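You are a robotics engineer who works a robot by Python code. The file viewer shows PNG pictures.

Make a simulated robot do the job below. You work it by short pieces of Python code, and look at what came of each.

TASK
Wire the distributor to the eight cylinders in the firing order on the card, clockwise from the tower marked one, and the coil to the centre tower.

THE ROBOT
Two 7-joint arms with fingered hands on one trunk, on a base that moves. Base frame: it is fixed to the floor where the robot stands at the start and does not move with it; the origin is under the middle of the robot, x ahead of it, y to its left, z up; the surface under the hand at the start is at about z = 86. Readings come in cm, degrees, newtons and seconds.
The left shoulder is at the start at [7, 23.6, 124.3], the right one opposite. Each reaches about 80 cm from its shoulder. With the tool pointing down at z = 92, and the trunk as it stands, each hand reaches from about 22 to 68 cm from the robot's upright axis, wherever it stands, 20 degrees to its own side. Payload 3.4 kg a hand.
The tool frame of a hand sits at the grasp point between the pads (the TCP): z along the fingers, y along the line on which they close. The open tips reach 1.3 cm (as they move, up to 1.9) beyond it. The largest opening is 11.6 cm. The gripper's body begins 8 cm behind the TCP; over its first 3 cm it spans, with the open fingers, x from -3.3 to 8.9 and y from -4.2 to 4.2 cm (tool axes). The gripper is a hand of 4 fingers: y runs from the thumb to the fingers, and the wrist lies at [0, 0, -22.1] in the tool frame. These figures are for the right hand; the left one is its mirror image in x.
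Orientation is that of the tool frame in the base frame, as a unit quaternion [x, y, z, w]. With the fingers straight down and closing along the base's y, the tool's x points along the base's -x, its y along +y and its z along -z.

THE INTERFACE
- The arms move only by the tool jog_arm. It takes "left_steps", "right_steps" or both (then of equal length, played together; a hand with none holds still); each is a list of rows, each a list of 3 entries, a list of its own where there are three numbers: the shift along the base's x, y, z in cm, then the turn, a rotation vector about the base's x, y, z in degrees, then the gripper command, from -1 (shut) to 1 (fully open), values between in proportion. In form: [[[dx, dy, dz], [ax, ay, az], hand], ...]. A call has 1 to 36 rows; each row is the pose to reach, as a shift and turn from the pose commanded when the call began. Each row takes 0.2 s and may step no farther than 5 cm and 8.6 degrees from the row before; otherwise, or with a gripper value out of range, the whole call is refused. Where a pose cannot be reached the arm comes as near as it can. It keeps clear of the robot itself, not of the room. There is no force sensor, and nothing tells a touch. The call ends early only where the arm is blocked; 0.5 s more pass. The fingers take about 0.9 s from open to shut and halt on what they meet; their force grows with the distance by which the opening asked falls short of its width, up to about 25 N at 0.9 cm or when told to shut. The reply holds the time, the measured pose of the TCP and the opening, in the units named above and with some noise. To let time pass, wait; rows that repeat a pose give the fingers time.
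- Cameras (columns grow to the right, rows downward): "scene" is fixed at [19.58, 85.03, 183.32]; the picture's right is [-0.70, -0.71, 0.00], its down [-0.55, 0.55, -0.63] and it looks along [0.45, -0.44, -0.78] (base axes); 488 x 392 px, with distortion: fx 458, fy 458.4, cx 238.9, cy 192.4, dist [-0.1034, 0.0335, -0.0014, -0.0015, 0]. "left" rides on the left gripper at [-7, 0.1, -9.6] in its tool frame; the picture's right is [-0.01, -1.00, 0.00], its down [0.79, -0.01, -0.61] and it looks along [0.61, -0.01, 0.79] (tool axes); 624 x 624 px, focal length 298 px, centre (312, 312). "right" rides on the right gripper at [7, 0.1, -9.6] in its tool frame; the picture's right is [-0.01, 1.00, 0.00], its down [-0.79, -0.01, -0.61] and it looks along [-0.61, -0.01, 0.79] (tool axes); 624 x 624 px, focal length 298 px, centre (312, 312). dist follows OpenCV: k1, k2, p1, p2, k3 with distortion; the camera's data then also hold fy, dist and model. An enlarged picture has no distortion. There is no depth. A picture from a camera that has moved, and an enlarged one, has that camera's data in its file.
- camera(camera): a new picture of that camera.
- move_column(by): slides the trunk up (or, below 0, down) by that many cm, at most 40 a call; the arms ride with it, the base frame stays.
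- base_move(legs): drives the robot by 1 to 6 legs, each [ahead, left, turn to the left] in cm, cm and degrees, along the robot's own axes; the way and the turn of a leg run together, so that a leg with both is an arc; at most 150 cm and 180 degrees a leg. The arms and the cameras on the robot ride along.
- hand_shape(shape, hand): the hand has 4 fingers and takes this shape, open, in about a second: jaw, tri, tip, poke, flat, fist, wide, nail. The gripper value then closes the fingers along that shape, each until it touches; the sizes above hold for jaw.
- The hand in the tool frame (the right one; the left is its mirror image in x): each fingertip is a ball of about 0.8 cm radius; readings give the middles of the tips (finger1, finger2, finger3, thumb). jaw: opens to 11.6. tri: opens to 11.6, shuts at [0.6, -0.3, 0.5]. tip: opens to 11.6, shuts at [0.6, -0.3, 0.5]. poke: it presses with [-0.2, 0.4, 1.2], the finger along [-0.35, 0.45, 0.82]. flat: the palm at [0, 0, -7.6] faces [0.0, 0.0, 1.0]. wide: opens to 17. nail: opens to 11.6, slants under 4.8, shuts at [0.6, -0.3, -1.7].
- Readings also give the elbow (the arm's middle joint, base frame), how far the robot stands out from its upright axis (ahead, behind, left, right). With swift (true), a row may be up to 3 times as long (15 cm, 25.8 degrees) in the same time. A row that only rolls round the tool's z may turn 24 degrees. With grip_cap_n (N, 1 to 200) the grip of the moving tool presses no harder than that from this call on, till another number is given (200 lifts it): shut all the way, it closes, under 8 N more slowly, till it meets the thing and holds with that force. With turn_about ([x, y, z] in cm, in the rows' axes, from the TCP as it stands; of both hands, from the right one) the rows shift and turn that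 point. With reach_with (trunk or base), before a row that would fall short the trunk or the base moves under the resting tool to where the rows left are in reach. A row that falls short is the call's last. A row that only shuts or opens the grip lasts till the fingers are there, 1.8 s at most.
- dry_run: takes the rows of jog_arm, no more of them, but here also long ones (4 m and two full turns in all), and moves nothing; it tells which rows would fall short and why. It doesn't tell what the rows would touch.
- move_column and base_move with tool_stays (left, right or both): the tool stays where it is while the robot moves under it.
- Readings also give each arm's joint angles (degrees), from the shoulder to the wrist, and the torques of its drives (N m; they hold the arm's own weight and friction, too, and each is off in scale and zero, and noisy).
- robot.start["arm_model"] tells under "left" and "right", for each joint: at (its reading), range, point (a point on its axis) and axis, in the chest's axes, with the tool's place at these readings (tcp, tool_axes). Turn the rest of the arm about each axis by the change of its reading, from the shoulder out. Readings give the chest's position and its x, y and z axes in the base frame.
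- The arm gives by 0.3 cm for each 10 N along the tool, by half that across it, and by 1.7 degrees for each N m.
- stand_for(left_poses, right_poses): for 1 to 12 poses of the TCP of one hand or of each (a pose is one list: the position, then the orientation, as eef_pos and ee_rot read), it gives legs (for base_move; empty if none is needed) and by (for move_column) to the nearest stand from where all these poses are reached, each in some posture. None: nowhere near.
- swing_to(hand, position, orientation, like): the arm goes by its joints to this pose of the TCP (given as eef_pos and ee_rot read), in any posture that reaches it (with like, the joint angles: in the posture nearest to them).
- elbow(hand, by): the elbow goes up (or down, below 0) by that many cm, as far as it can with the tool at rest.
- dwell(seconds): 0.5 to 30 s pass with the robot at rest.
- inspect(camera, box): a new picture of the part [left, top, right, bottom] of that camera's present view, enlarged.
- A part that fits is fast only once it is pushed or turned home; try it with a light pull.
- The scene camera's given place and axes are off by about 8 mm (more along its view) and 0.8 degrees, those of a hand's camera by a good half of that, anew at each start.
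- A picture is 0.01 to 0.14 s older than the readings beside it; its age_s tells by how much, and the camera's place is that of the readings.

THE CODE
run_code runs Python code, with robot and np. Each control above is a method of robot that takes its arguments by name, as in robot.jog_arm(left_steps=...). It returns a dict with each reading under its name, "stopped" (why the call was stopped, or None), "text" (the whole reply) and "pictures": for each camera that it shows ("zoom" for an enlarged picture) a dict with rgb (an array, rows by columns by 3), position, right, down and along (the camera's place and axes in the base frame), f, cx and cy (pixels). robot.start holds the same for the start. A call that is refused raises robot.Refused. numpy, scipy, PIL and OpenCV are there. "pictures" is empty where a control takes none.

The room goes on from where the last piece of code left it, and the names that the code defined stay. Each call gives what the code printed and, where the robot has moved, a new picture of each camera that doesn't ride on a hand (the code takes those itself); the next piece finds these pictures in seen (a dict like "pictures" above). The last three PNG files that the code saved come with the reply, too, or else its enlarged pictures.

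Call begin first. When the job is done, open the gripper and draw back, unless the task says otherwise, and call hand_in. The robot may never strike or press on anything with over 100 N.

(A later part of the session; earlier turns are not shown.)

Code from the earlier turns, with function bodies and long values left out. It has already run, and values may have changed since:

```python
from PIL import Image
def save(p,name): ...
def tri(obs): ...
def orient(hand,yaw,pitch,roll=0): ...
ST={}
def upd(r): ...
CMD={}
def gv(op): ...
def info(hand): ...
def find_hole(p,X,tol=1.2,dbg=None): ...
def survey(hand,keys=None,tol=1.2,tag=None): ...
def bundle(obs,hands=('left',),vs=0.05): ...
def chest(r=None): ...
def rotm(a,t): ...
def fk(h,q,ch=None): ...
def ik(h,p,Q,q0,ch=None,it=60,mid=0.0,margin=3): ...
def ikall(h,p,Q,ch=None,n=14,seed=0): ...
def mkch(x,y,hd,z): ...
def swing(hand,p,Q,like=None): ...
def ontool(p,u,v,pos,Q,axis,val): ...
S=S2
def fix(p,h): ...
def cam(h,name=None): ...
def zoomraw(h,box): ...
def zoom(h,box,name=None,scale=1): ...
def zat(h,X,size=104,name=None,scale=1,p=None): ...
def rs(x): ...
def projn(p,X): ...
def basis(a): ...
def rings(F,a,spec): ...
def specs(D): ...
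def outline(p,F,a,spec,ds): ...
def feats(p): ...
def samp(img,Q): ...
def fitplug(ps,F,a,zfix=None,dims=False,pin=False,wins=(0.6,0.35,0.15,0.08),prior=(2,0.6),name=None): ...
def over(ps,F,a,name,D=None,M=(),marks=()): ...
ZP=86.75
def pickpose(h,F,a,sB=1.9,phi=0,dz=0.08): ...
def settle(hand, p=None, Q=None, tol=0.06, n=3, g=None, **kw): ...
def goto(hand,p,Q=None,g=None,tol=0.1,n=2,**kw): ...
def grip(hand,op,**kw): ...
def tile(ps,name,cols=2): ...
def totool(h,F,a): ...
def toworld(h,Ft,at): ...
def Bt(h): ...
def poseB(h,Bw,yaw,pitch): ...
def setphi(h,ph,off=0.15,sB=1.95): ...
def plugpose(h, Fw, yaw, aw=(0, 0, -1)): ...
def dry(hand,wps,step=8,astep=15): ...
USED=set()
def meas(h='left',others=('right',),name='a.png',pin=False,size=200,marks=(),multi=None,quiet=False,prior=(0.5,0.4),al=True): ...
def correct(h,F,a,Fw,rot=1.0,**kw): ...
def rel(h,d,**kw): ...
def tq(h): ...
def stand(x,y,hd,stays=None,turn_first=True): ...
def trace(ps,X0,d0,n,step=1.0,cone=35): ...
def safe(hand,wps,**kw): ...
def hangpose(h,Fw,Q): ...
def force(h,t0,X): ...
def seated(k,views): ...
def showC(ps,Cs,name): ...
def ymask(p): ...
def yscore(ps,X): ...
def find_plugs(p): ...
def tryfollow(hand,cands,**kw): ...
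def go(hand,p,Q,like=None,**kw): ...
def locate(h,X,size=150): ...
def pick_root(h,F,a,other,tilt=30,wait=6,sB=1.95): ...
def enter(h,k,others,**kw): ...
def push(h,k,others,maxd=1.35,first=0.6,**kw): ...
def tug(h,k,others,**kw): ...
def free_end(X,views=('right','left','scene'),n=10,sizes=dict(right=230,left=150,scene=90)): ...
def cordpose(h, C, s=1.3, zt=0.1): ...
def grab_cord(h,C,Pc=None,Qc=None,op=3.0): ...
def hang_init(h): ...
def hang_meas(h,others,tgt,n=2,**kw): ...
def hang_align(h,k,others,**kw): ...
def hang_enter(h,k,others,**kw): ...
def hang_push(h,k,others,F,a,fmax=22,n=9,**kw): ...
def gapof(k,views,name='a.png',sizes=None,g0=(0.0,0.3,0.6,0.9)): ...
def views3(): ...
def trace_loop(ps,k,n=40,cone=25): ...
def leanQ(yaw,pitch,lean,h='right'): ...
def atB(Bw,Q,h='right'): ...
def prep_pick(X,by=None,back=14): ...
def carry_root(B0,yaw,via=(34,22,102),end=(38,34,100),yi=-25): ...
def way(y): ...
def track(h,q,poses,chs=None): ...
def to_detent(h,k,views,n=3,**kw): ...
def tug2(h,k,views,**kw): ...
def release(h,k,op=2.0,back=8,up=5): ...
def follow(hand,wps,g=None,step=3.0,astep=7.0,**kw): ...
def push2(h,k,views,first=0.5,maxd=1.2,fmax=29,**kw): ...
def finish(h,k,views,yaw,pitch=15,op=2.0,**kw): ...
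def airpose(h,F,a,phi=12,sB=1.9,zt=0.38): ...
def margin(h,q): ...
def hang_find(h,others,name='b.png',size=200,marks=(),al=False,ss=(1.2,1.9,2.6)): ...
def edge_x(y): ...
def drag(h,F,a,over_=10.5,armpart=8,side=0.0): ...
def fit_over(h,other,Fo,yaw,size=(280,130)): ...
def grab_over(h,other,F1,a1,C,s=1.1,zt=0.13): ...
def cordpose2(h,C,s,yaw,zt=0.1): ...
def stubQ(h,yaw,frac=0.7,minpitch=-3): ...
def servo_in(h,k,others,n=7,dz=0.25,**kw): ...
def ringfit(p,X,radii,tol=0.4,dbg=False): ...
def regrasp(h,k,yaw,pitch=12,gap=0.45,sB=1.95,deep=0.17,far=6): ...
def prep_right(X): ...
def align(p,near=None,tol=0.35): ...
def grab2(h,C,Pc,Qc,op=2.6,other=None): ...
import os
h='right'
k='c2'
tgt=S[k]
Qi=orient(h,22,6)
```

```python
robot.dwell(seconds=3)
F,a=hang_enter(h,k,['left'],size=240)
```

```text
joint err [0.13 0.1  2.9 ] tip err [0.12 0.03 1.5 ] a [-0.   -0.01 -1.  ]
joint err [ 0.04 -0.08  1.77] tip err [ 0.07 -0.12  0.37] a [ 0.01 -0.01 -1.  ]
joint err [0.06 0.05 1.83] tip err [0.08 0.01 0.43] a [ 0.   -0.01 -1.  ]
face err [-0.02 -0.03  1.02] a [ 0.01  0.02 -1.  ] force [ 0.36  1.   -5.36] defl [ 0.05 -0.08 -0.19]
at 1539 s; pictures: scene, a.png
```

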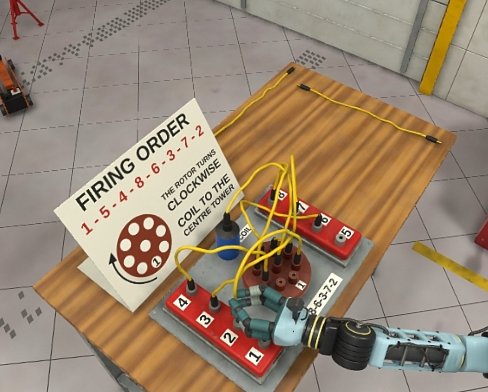

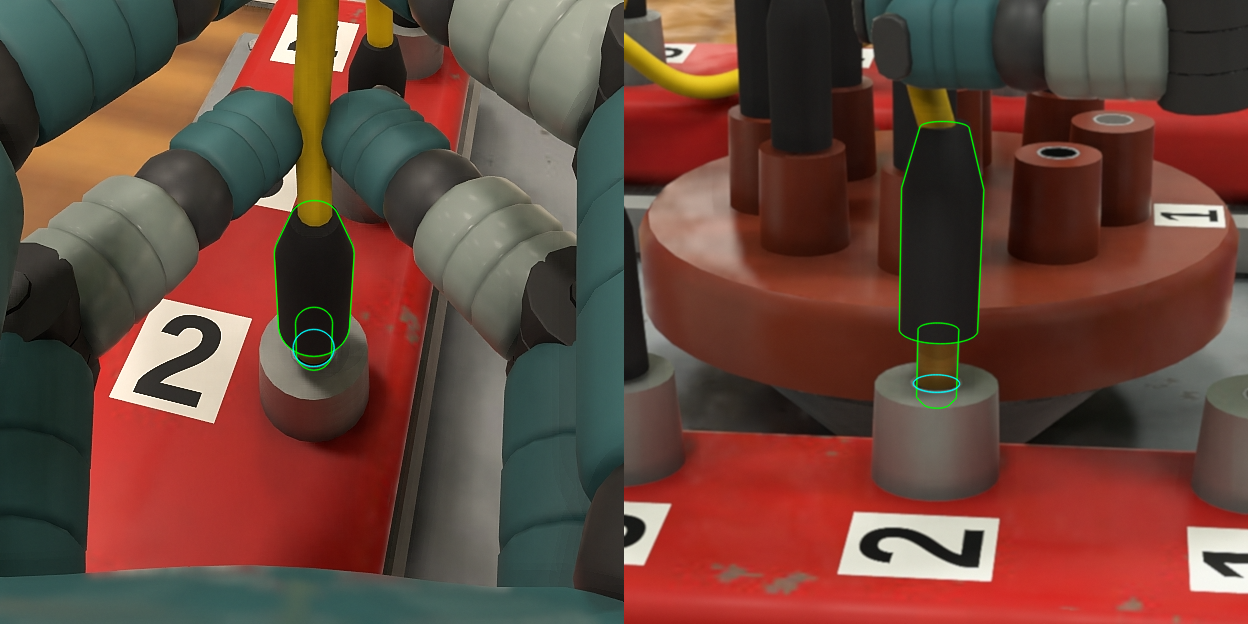

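```python
g=servo_in(h,k,['left'],size=240); ST['g0']=g; print(g)
```

```text
gap 1.02 mouth err [-0.   -0.01] a [0.01 0.02] f [ 0.4  1.  -5.4]
gap 0.95 mouth err [-0.01 -0.01] a [0.04 0.03] f [-0.6  1.  -6.3]
gap 0.65 mouth err [-0.   -0.01] a [ 0.01 -0.01] f [-0.4  0.9 -6.1]
gap 0.62 mouth err [-0.03 -0.03] a [0.04 0.02] f [-1.3  1.  -9.3]
0.6187852590888951
at 1542 s; pictures: scene, a.png
```

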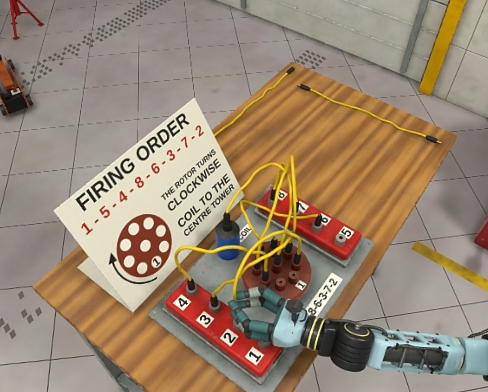

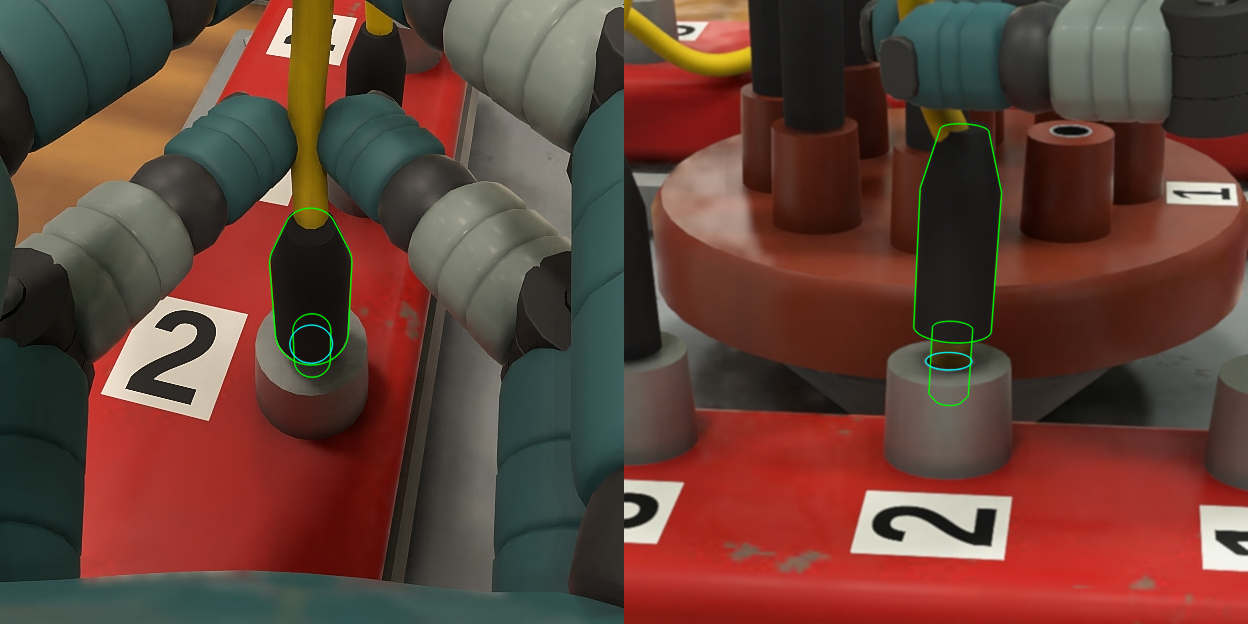

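```python
rel(h,[0,0,0.2]); grip(h,2.5)
g,q=gapof(k,['left']); print('gap after opening',g,q); ST['g0']=g
assert g<0.8
regrasp(h,k,22,pitch=12,far=0,gap=g); ST['outer']=True
ok=push2(h,k,['left'],fmax=34,maxd=1.4); print(ok)
```

```text
gap after opening 0.5999309012007927 [('b', 110, 131)]
lateral -0.11 [('b', 71, 108)]
right [46.44, 58.53, 98.28] [0.763, 0.149, 0.618, -0.118] open 2.59 J [17.5, 14.1, -44.2, 97.9, -25.6, -32.8, 138.1] elb [4.27, 29.53, 100.28] base [-12.86, 57.36, 0.6] chest [-12.65, 57.74, 125.22]
[[1.81, 0.78, 0.5], [-1.88, 1.25, 0.37], [-1.88, -1.02, 0.42], [1.81, -0.49, 0.53]] [-0.93 -0.45  0.11]
gap 0.60 [('b', 38, 131)] force [ -2.12   1.35 -10.51] defl [-0.21 -0.02 -0.33] down 0.06
gap 0.57 [('b', 40, 131)] force [ -2.55   1.47 -14.16] defl [-0.12  0.01 -0.61] down 0.08
gap -0.19 [('b', 38, 130)] force [ -2.99   2.9  -19.1 ] defl [-0.11 -0.17 -0.72] down 0.27
gap -0.18 [('b', 41, 130)] force [ -3.78   1.76 -17.46] defl [-0.3   0.02 -0.58] down 0.71
True
at 1554 s; pictures: scene, a.png
```

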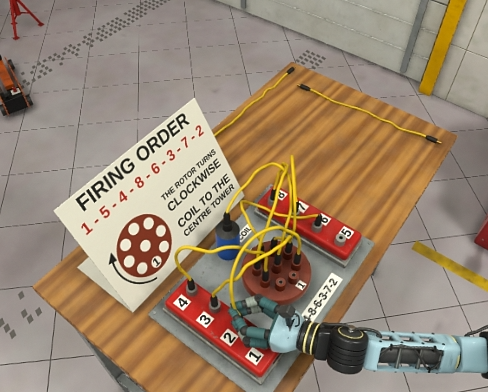

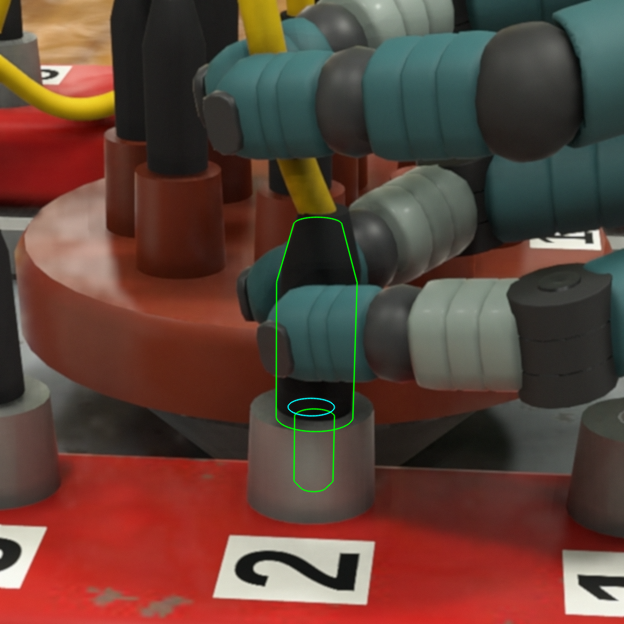

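```python
print(tug2(h,k,['left']))
grip(h,3.0); USED.add(k)
Qi=CMD[h][1]; d=Qi.apply([0,0,1]); d[2]=0; d/=np.linalg.norm(d)
rel(h,-2.5*d+[0,0,0.5],step=0.7)
g,q=gapof(k,['left']); print(g,q)
tile([cam('left'),cam('right')],'b.png')
```

```text
tug: gap -0.18 force [-1.04 -3.23  4.71]
True
0.049332746045806175 [('b', 119, 130)]
at 1558 s; pictures: scene, a.png, b.png
```

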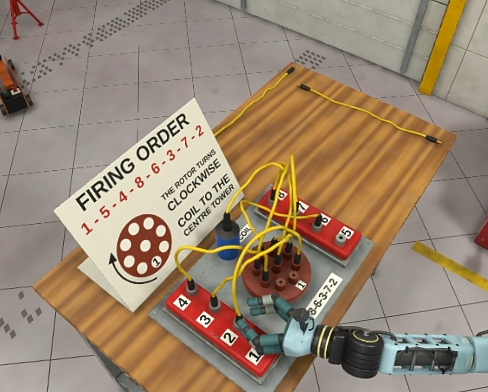

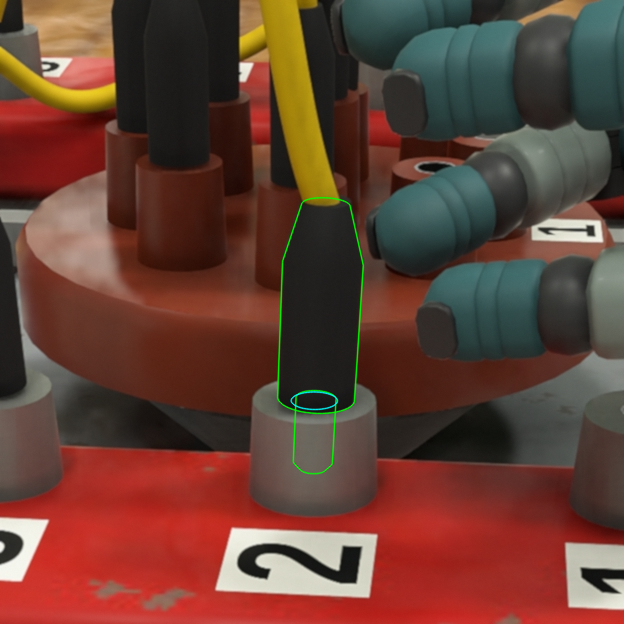

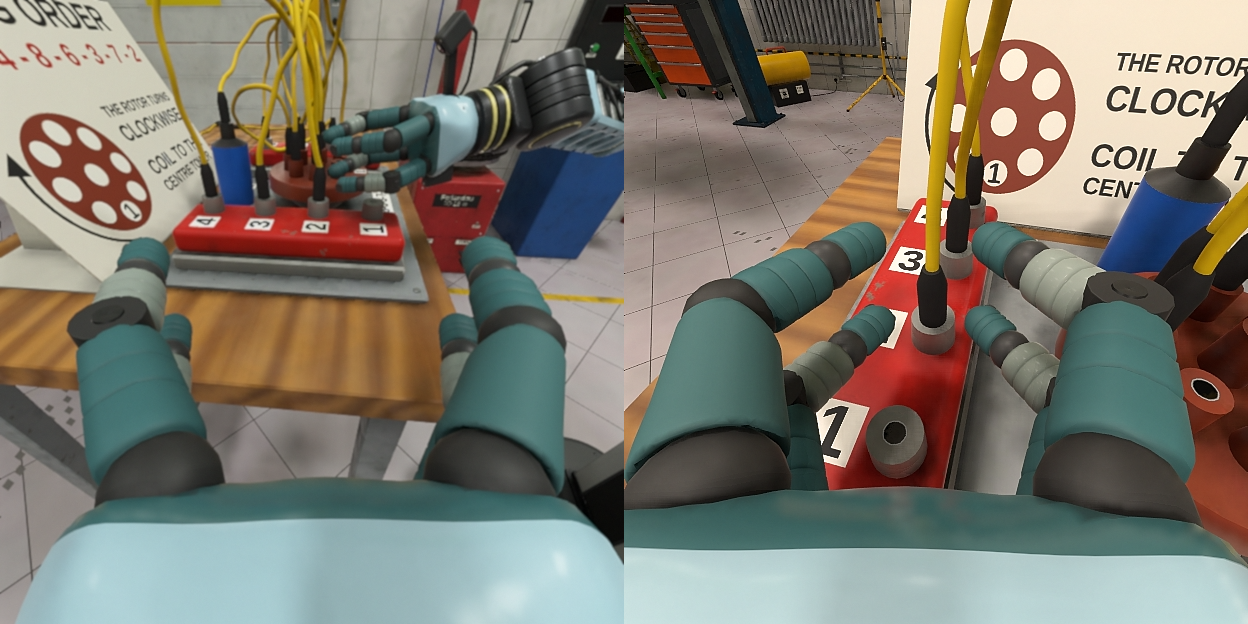

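```python
ST['k']=None; ST['outer']=False
rel(h,-4*d+[0,0,3],step=1.2)
safe(h,[([30,52,104],orient(h,20,12))],step=2)
safe('left',[([33,90,104],orient('left',-62,6)),([22,86,106],orient('left',-45,8))])
info('left'); info('right')
z=zat('scene',[70,-10,86.7],220); save(z,'b.png')
```

```text
left [22.04, 85.75, 106.0] [0.289, 0.698, -0.251, 0.606] open 11.59 J [-50.6, 25.4, 40.8, 132.9, 121.9, -55.0, 12.2] elb [-23.39, 94.76, 108.71] base [-12.86, 57.36, 0.6] chest [-12.9, 57.84, 125.22]
right [30.1, 51.98, 103.97] [0.766, 0.136, 0.62, -0.108] open 3.05 J [-9.6, 33.9, -42.2, 140.5, -34.3, -47.0, 140.0] elb [-7.48, 20.18, 101.25] base [-12.86, 57.36, 0.6] chest [-12.9, 57.84, 125.22]
at 1564 s; pictures: scene, b.png
```

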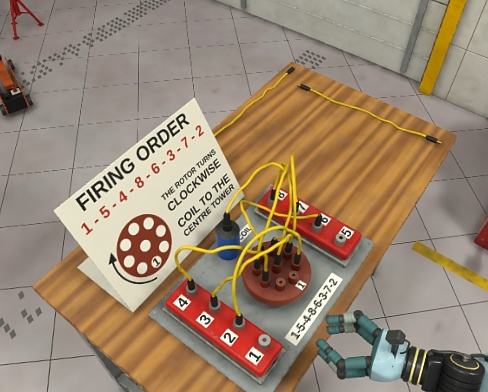

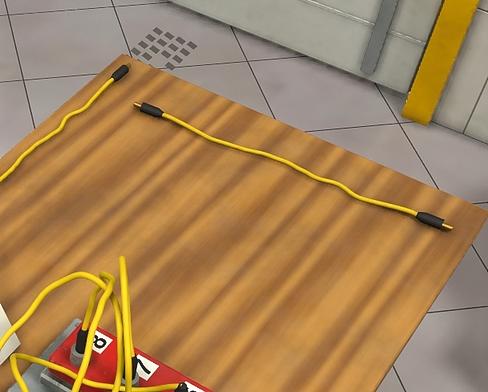

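```python
stand(-24,0,0)
F1,a1=prep_right([46.8,-26,ZP]); info('left')
```

```text
base [-23.25, 0.3, 0.5] L [11.39, 28.69, 106.1] R [19.53, -5.06, 104.02]
base [-6.4, -13.92, 0.8] L [35.76, 4.12, 106.01] R [47.77, -25.94, 98.09]
right [47.77, -25.94, 98.09] [0.995, 0.07, 0.069, -0.006] open 3.04 J [57.5, 26.1, -54.3, 88.3, 53.9, -100.4, 129.8] elb [23.16, -47.4, 112.67] base [-6.4, -13.92, 0.8] chest [-6.36, -13.76, 125.15]
plug [ 47.32 -25.99  86.75] head -167.6 1.0
left [35.76, 4.12, 106.01] [0.546, 0.597, -0.397, 0.434] open 11.59 J [5.5, 56.3, -8.2, 107.9, 124.7, -70.3, 16.1] elb [4.06, 32.28, 109.85] base [-6.4, -13.92, 0.8] chest [-6.36, -13.76, 125.15]
at 1577 s; pictures: scene, b.png
```

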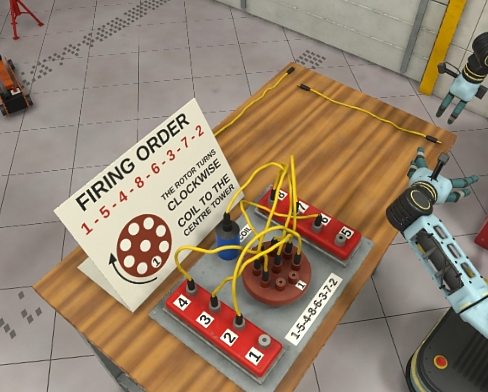

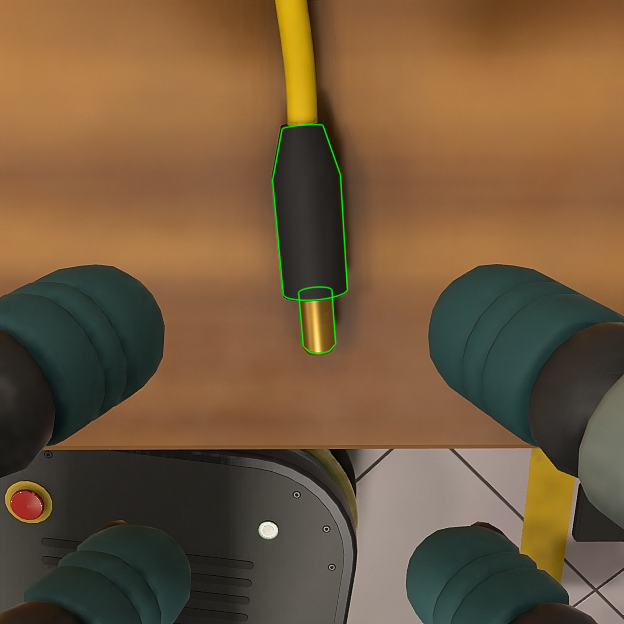

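```python
h='right'
Fo,yaw=drag(h,F1,a1,side=3); print(Fo,yaw)
rel(h,[0,0,-1]);grip(h,3.0)
safe(h,[(Fo+[3.5,.4,1.5],orient(h,yaw,65)),(Fo+[2.5,.3,1],orient(h,yaw,50))],step=1.5,astep=5)
upd(robot.dwell(seconds=1))
F1,a1,C,ps=fit_over(h,'left',Fo,yaw); print(C)
```

```text
refit [ 47.29 -26.03  86.75] [-0.98 -0.21  0.  ] [('b', 107, 121)]
at [-0.07  0.03  0.09] [ 0.03 -0.08 -8.3 ]
[[1.91, 1.12, 0.47], [-1.86, 1.39, 0.51], [-1.9, -1.39, 0.47], [1.79, -1.03, 0.47]]
[[1.86, 1.0, 0.43], [-1.85, 1.27, 0.37], [-1.93, -1.04, 0.42], [1.78, -0.88, 0.53]]
base [-13.44, -15.01, 0.7] L [28.73, 2.87, 105.98] R [35.57, -24.34, 87.49]
[[1.86, 1.0, 0.43], [-1.85, 1.27, 0.37], [-1.93, -1.04, 0.42], [1.78, -0.88, 0.53]] dragged 15.090291134760934 of 15.178133722927198
[ 31.93 -25.27  86.75] 12.416079268065463
plug [ 33.95 -24.75  77.69] [-0.78 -0.02 -0.62] [('b', 9, 118), ('b', 119, 120)]
[[ 36.69 -24.68  79.87]
 [ 37.45 -24.55  80.51]
 [ 38.27 -24.59  81.07]
 [ 39.11 -24.67  81.62]
 [ 39.95 -24.77  82.15]
 [ 40.83 -24.9   82.61]
 [ 41.71 -25.    83.07]
 [ 42.59 -25.07  83.54]
 [ 43.5  -25.09  83.96]]
at 1593 s; pictures: scene, t.png, a.png
```

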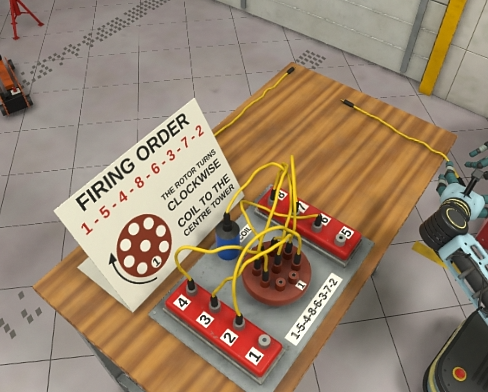

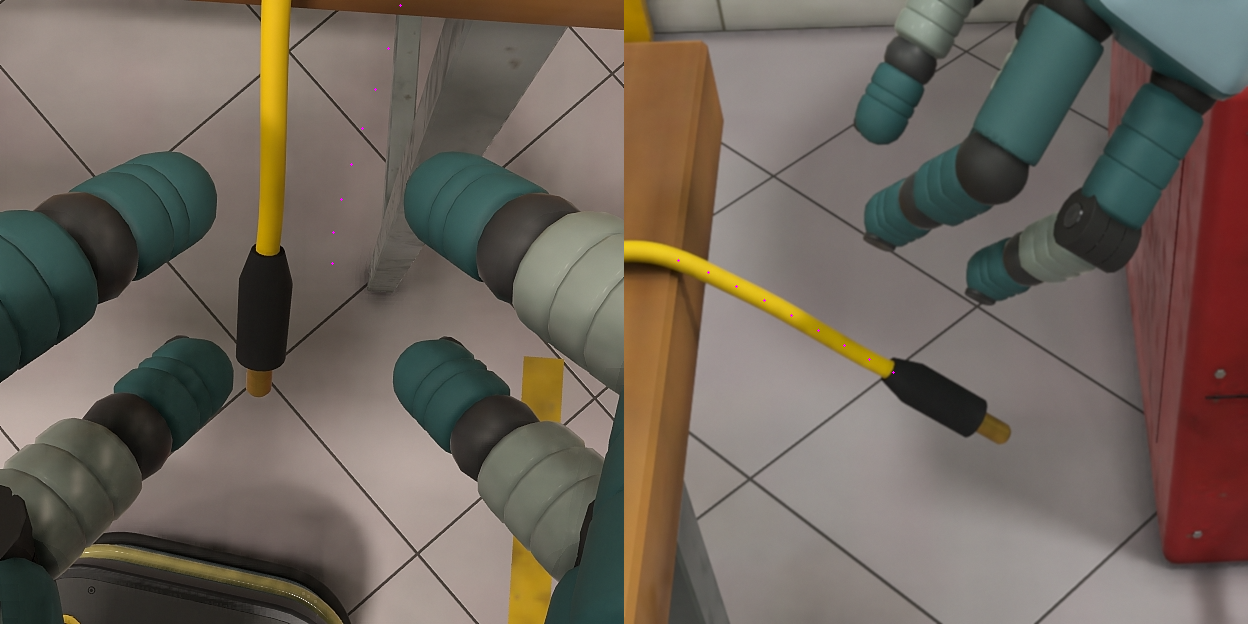

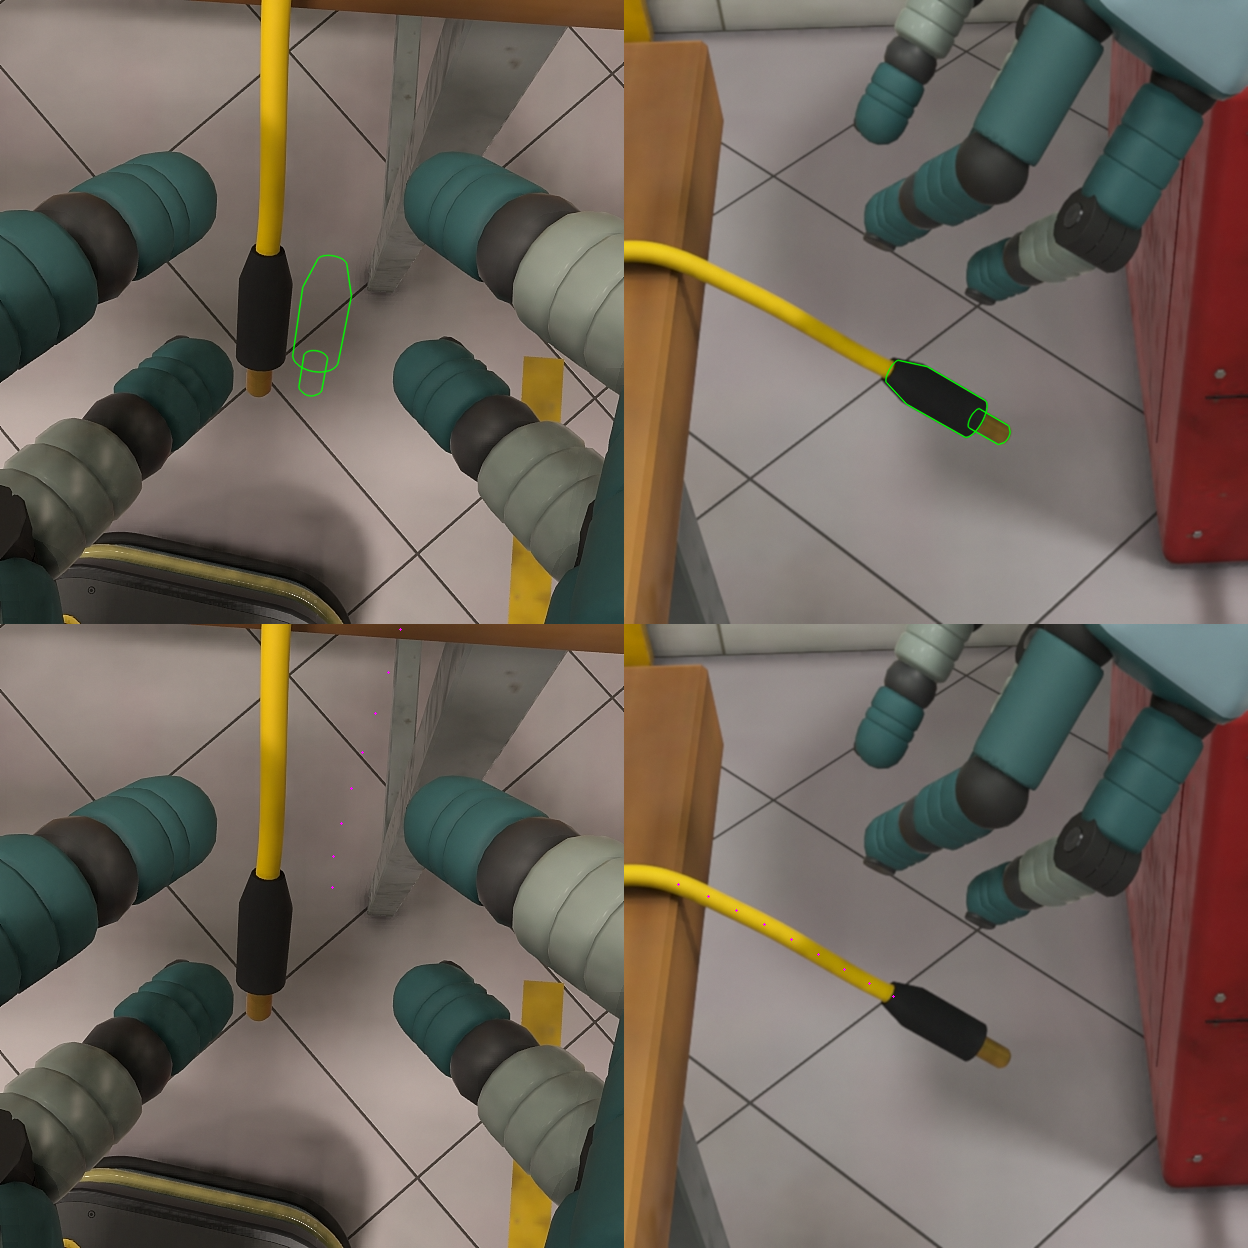

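```python
Fa,e1=tri([(ps[0],260,360),(ps[1],352,420)]); Ja,e2=tri([(ps[0],268,250),(ps[1],267,368)]); print(Fa,Ja,e1,e2)
a1=(Fa-Ja)/np.linalg.norm(Fa-Ja)
F1,a1,q=fitplug(ps,Fa,a1,wins=(0.5,0.25,0.1)); print(F1,a1,q)
C=trace(ps,F1-3.5*a1,-a1,8,cone=20); print(C)
over(ps,F1,a1,'t.png'); i1=np.array(Image.open('t.png')); showC(ps,[C],'t.png')
Image.fromarray(np.vstack([i1,np.array(Image.open('t.png'))])).save('a.png'); os.remove('t.png')
```

```text
[ 33.55 -23.18  79.36] [ 36.34 -23.01  81.77] [np.float64(0.09573926935598281), np.float64(0.09573926935598823)] [np.float64(0.01594589700182739), np.float64(0.015945897001822584)]
[ 33.69 -23.18  79.43] [-0.77 -0.05 -0.64] [('b', 104, 119), ('b', 111, 120)]
[[ 36.37 -23.    81.68]
 [ 37.14 -22.94  82.32]
 [ 37.91 -22.86  82.95]
 [ 38.67 -22.79  83.59]
 [ 39.41 -22.7   84.26]
 [ 40.17 -22.6   84.91]
 [ 40.95 -22.49  85.52]
 [ 41.78 -22.45  86.07]
 [ 42.61 -22.28  86.6 ]]
at 1593 s; pictures: a.png
```

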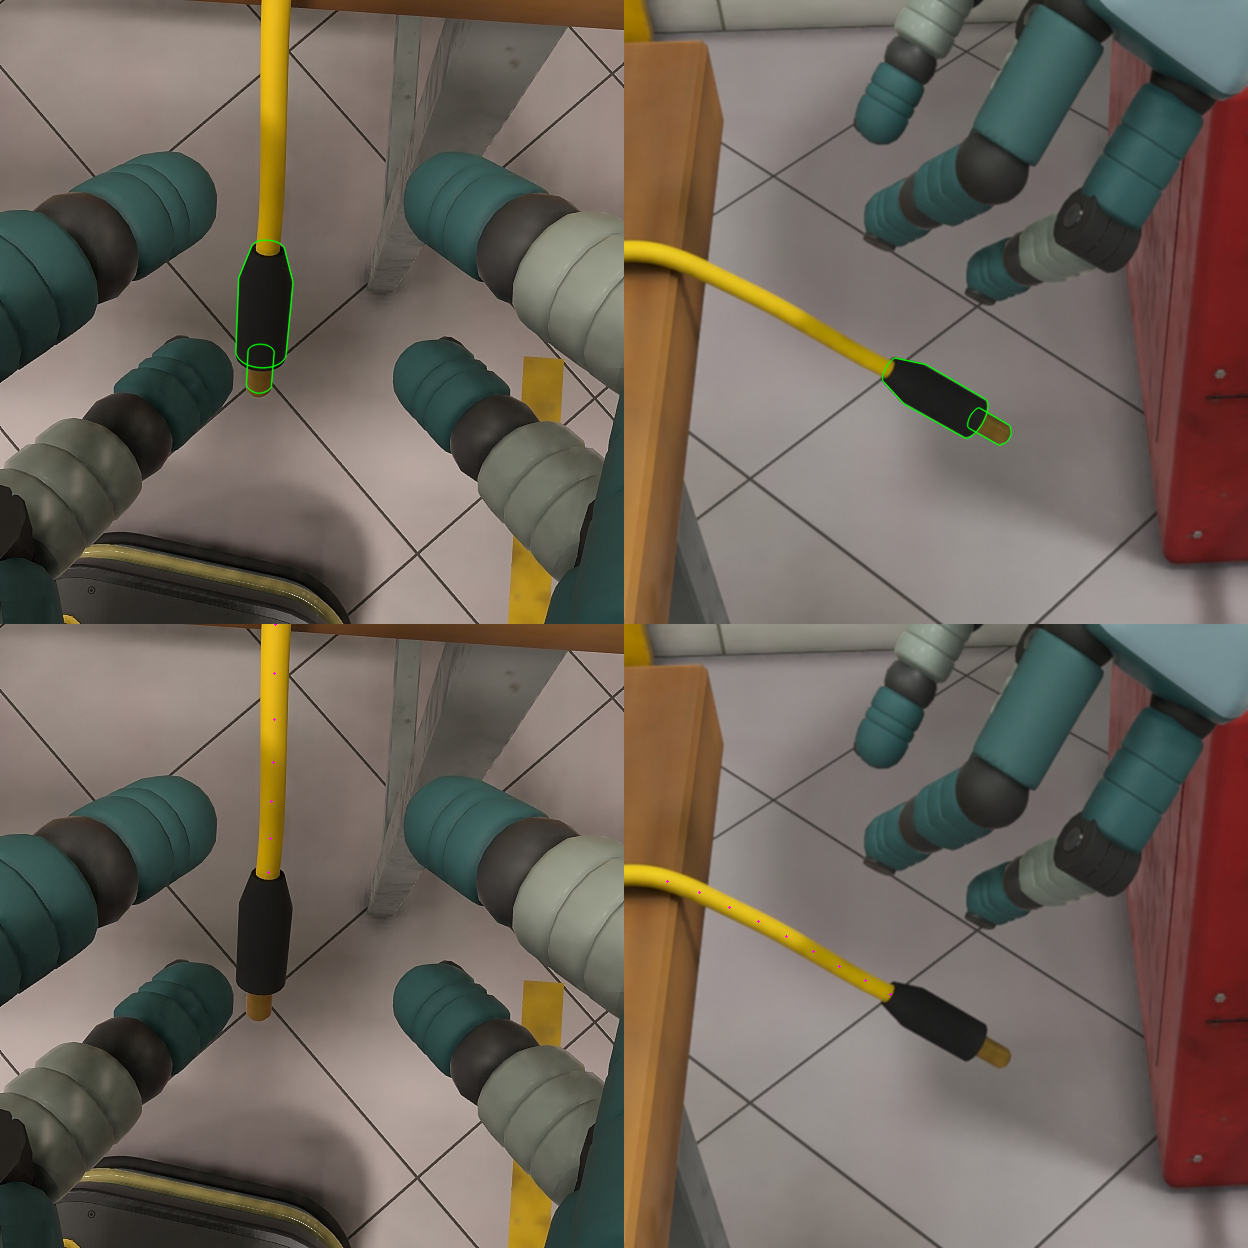

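```python
grab_over(h,'left',F1,a1,C); info(h)
```

```text
cord yaw 6 pitch 50
err in tool [ 0.03 -0.02 -0.01]
[[1.97, 1.23, 0.47], [-1.91, 0.75, 0.66], [-1.88, -1.47, 0.54], [1.8, -0.79, 0.59]]
[[1.89, 0.97, 0.46], [-1.87, 0.65, 0.5], [-1.88, -1.27, 0.54], [1.75, -0.75, 0.48]]
F [ 33.85 -22.39  82.16] a [-0.69 -0.02 -0.72] tool [-6.6  -0.86  0.42] phi 5.9 side -3.7 [('b', 73, 104), ('b', 58, 120)] [None, None]
right [38.66, -22.68, 86.78] [0.936, 0.055, 0.346, -0.02] open 0.01 J [31.9, 31.2, -63.8, 104.8, 7.0, -69.6, 151.1] elb [8.25, -50.21, 104.75] base [-13.42, -15.0, 0.7] chest [-13.31, -15.06, 125.14]
at 1599 s; pictures: scene, a.png
```

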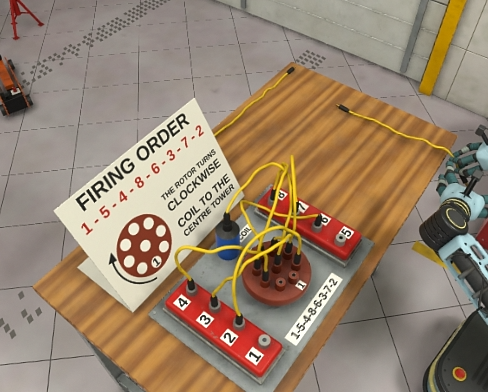

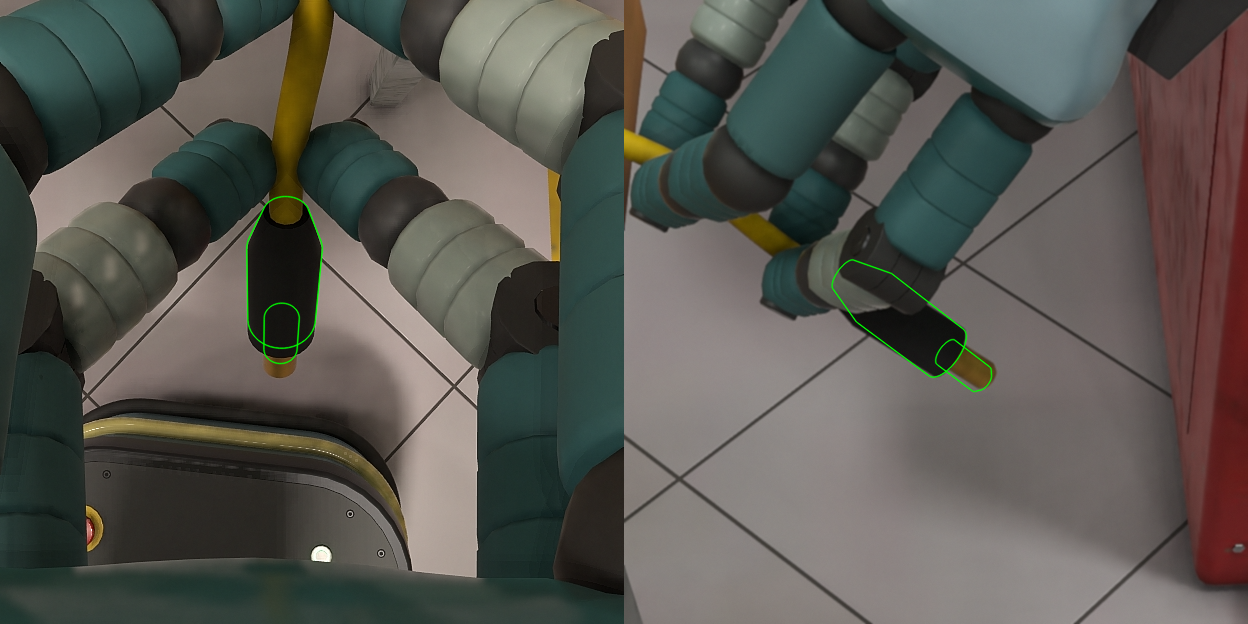

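```python
safe(h,[([36,-22,97],orient(h,8,35))],step=1.5,astep=4)
safe('left',[([20,14,106],orient('left',-45,8))])
safe(h,[([36,-18,105],orient(h,10,10))],step=1.5,astep=4)
stand(-14,20,0); info(h); info('left')
F,a=meas(h,['left'],al=False,size=260); print(ST['r'][h+'_fingertips'])
```

```text
base [-14.84, 20.07, 1.0] L [18.34, 49.2, 106.16] R [34.86, 17.17, 105.01]
right [34.86, 17.17, 105.01] [0.762, 0.068, 0.642, -0.057] open 0.01 J [19.4, 29.0, -60.1, 126.5, -37.7, -66.6, 155.5] elb [2.55, -14.5, 101.78] base [-14.84, 20.07, 1.0] chest [-14.74, 20.04, 125.08]
left [18.34, 49.2, 106.16] [0.291, 0.699, -0.248, 0.604] open 11.59 J [-52.9, 23.9, 43.9, 133.0, 124.1, -58.0, 10.5] elb [-26.38, 56.37, 108.63] base [-14.84, 20.07, 1.0] chest [-14.74, 20.04, 125.08]
F [34.03 17.87 98.42] a [-0.2   0.04 -0.98] tool [-6.61 -0.84  0.43] phi -1.3 side -4.3 [('b', 84, 112), ('b', 133, 134)] [None, None]
[[1.89, 0.97, 0.46], [-1.87, 0.65, 0.5], [-1.88, -1.27, 0.54], [1.75, -0.75, 0.48]]
at 1608 s; pictures: scene, a.png
```

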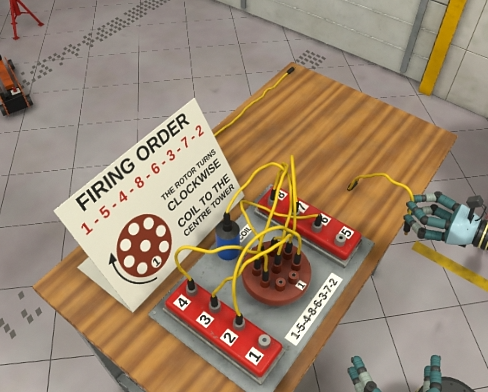

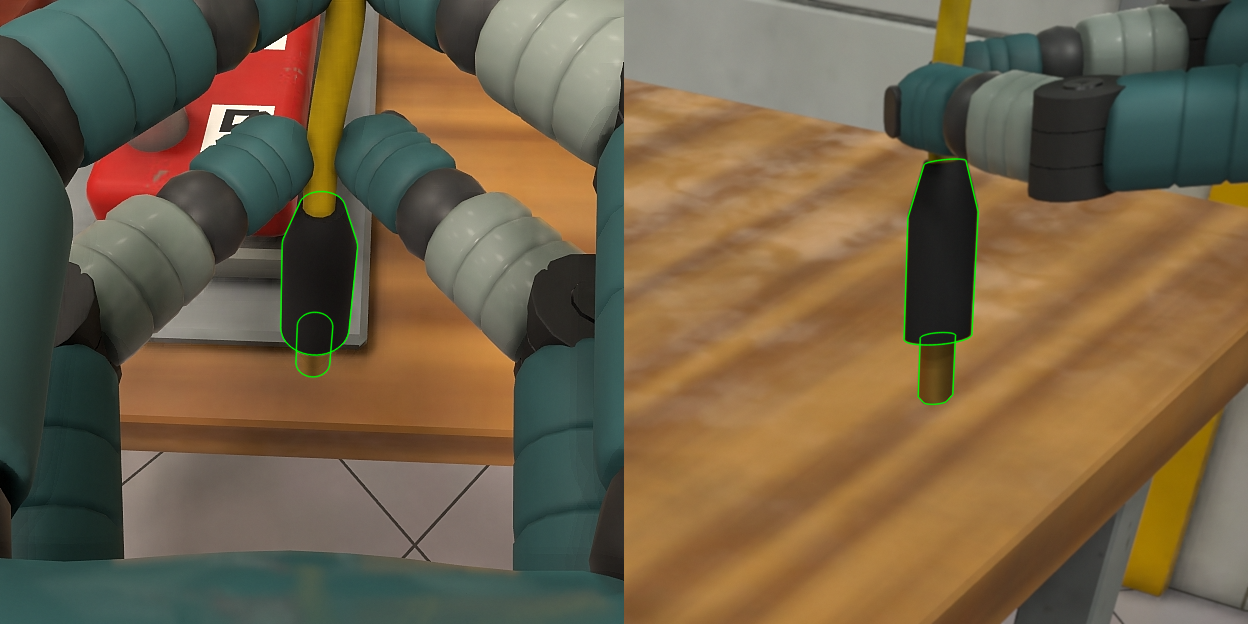

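```python
safe(h,[([35,18,104],orient(h,-5,6))],step=1.5,astep=4)
stand(-15,36,0); info(h)
tile([zat('scene',[50,30,98],150),cam('left'),cam('right')],'b.png')
```

```text
base [-15.26, 36.01, 1.0] L [18.06, 65.47, 105.89] R [34.62, 34.08, 104.17]
right [34.62, 34.08, 104.17] [0.743, -0.031, 0.668, 0.031] open 0.01 J [17.7, 14.7, -63.4, 114.3, -56.2, -78.2, 160.3] elb [1.55, 8.33, 99.73] base [-15.26, 36.01, 1.0] chest [-15.05, 36.28, 125.1]
at 1612 s; pictures: scene, b.png
```

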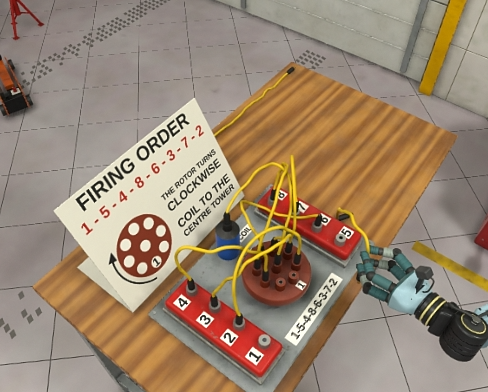

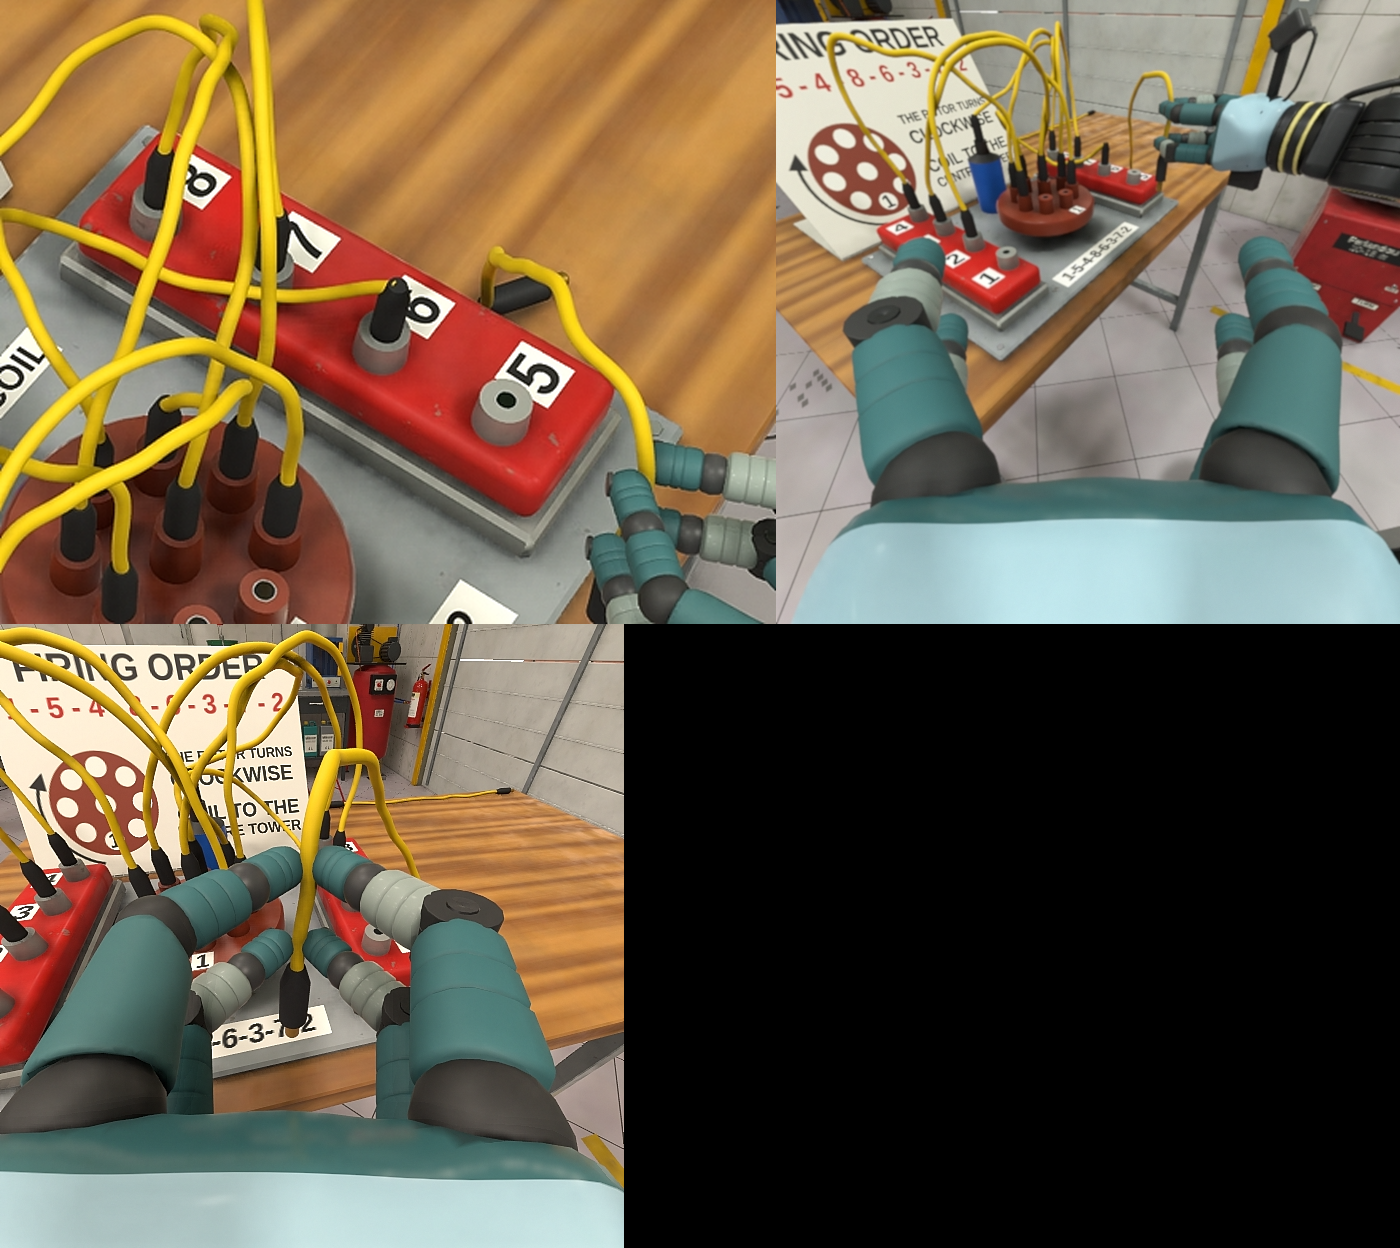

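```python
stand(-14,48,0,stays='right')
k='T2'; tgt=S[k]; ST['k']=k; ST['outer']=False
ok=tryfollow('left',[[([33,69,101],orient('left',-60,4))],[([30,69,101],orient('left',-55,4))]]); info('left')
yi=8
safe(h,[plugpose(h,tgt+[-7,-2,2.8],yi)],step=1.2,astep=4); info(h)
F,a=meas(h,['left'],size=240,marks=[tgt],al=False)
tile([zat('scene',[50,35,98],150),cam('right')],'b.png')
```

```text
base [-13.95, 48.33, 1.1] L [19.14, 77.45, 106.09] R [34.66, 34.06, 104.09]
left [32.95, 69.16, 100.86] [0.365, 0.634, -0.339, 0.592] open 11.59 J [-10.2, 37.1, 4.0, 103.4, 120.6, -56.1, 5.9] elb [-8.97, 88.85, 103.03] base [-13.95, 48.33, 1.1] chest [-13.97, 48.35, 125.02]
right [39.01, 43.65, 104.29] [0.695, 0.076, 0.714, -0.024] open 0.01 J [11.2, 25.2, -52.1, 115.9, -57.6, -51.1, 162.0] elb [0.15, 15.35, 100.35] base [-13.95, 48.33, 1.1] chest [-13.95, 48.39, 125.06]
F [39.52 44.27 97.58] a [ 0.01  0.04 -1.  ] tool [-6.66 -1.05  0.44] phi -0.6 side -6.7 [('b', 95, 111), ('b', 132, 135)] [None, None]
at 1621 s; pictures: scene, a.png, b.png
```

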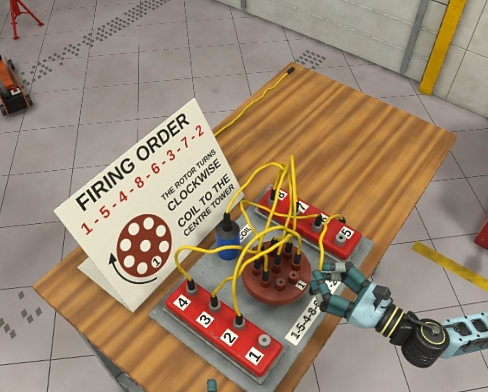

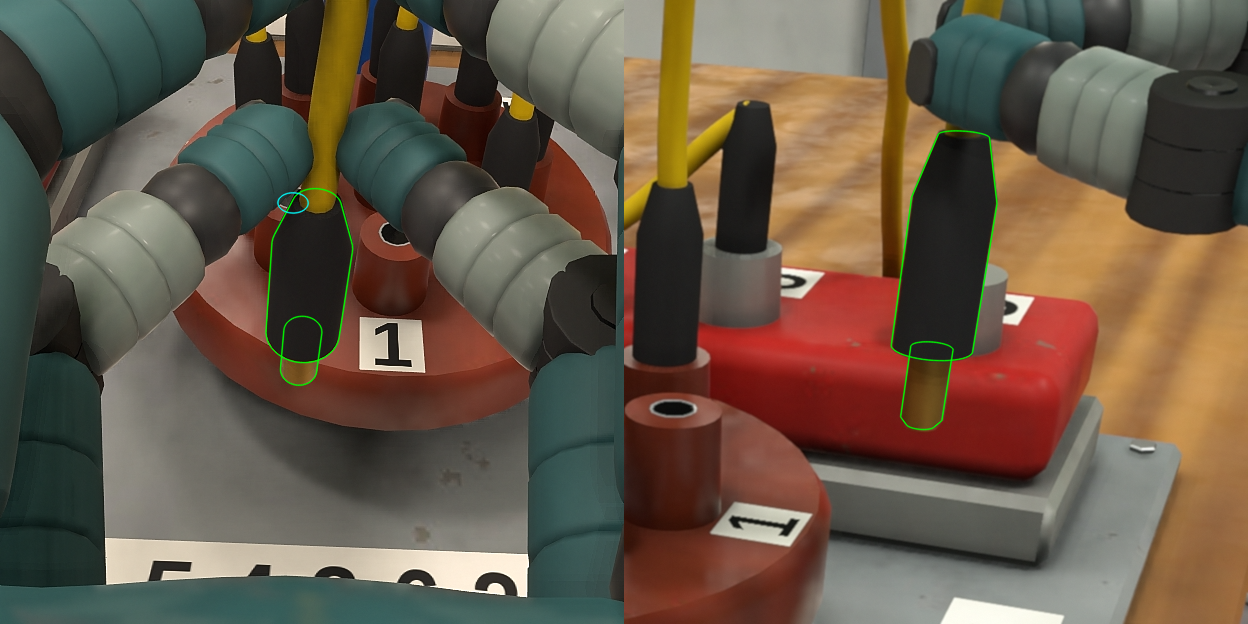

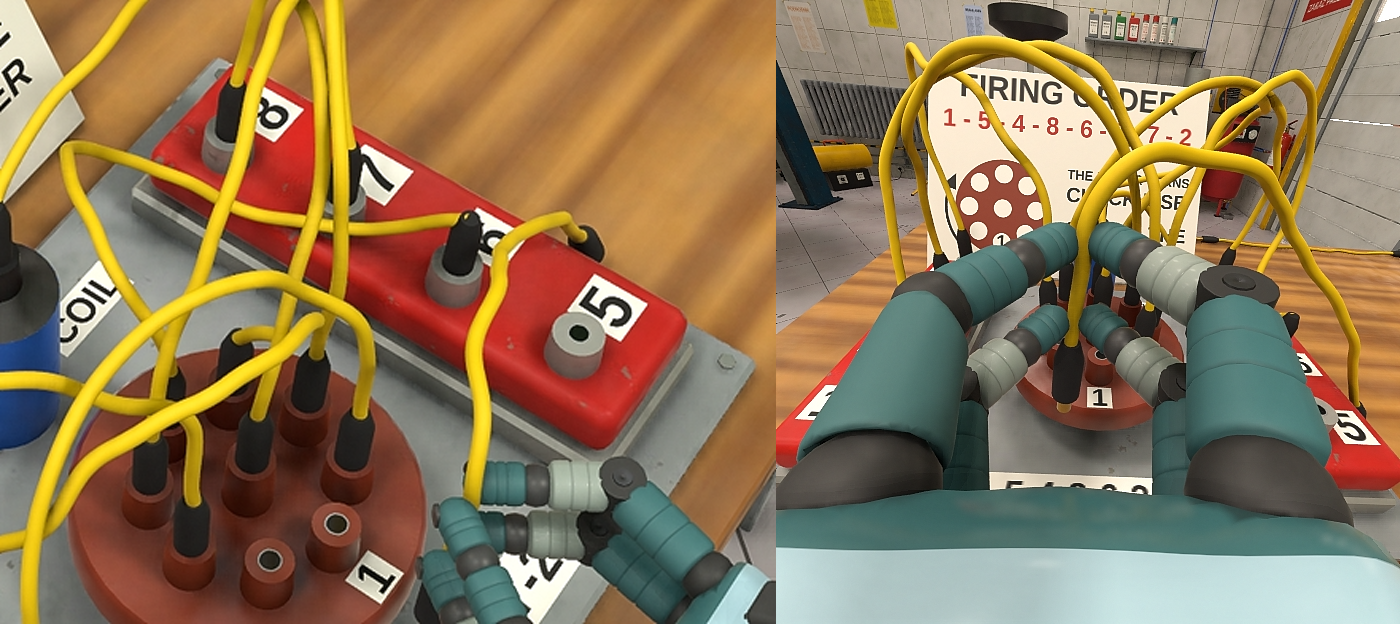

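```python
safe(h,[plugpose(h,tgt+[-2,0,2.6],yi),plugpose(h,tgt+[0,0,2.4],yi)],step=1.0,astep=4); info(h)
F,a=meas(h,['left'],size=240,marks=[tgt]); print(F-tgt)
tile([zat('scene',[50,35,98],150),cam('right')],'b.png')
```

```text
right [45.77, 45.77, 103.95] [0.699, 0.089, 0.709, -0.009] open 0.01 J [19.5, 15.9, -48.8, 100.7, -53.8, -45.0, 158.0] elb [4.0, 19.62, 100.42] base [-13.95, 48.33, 1.1] chest [-13.88, 48.42, 125.19]
F [46.34 46.14 97.18] a [ 0.    0.03 -1.  ] tool [-6.7  -1.06  0.57] phi 0.0 side -8.0 [('b', 68, 111), ('b', 87, 133)] [(14.1, [-0.06, 0.05]), (14.2, [-0.06, -0.06])]
[-0.02  0.19  2.4 ]
at 1623 s; pictures: scene, a.png, b.png
```

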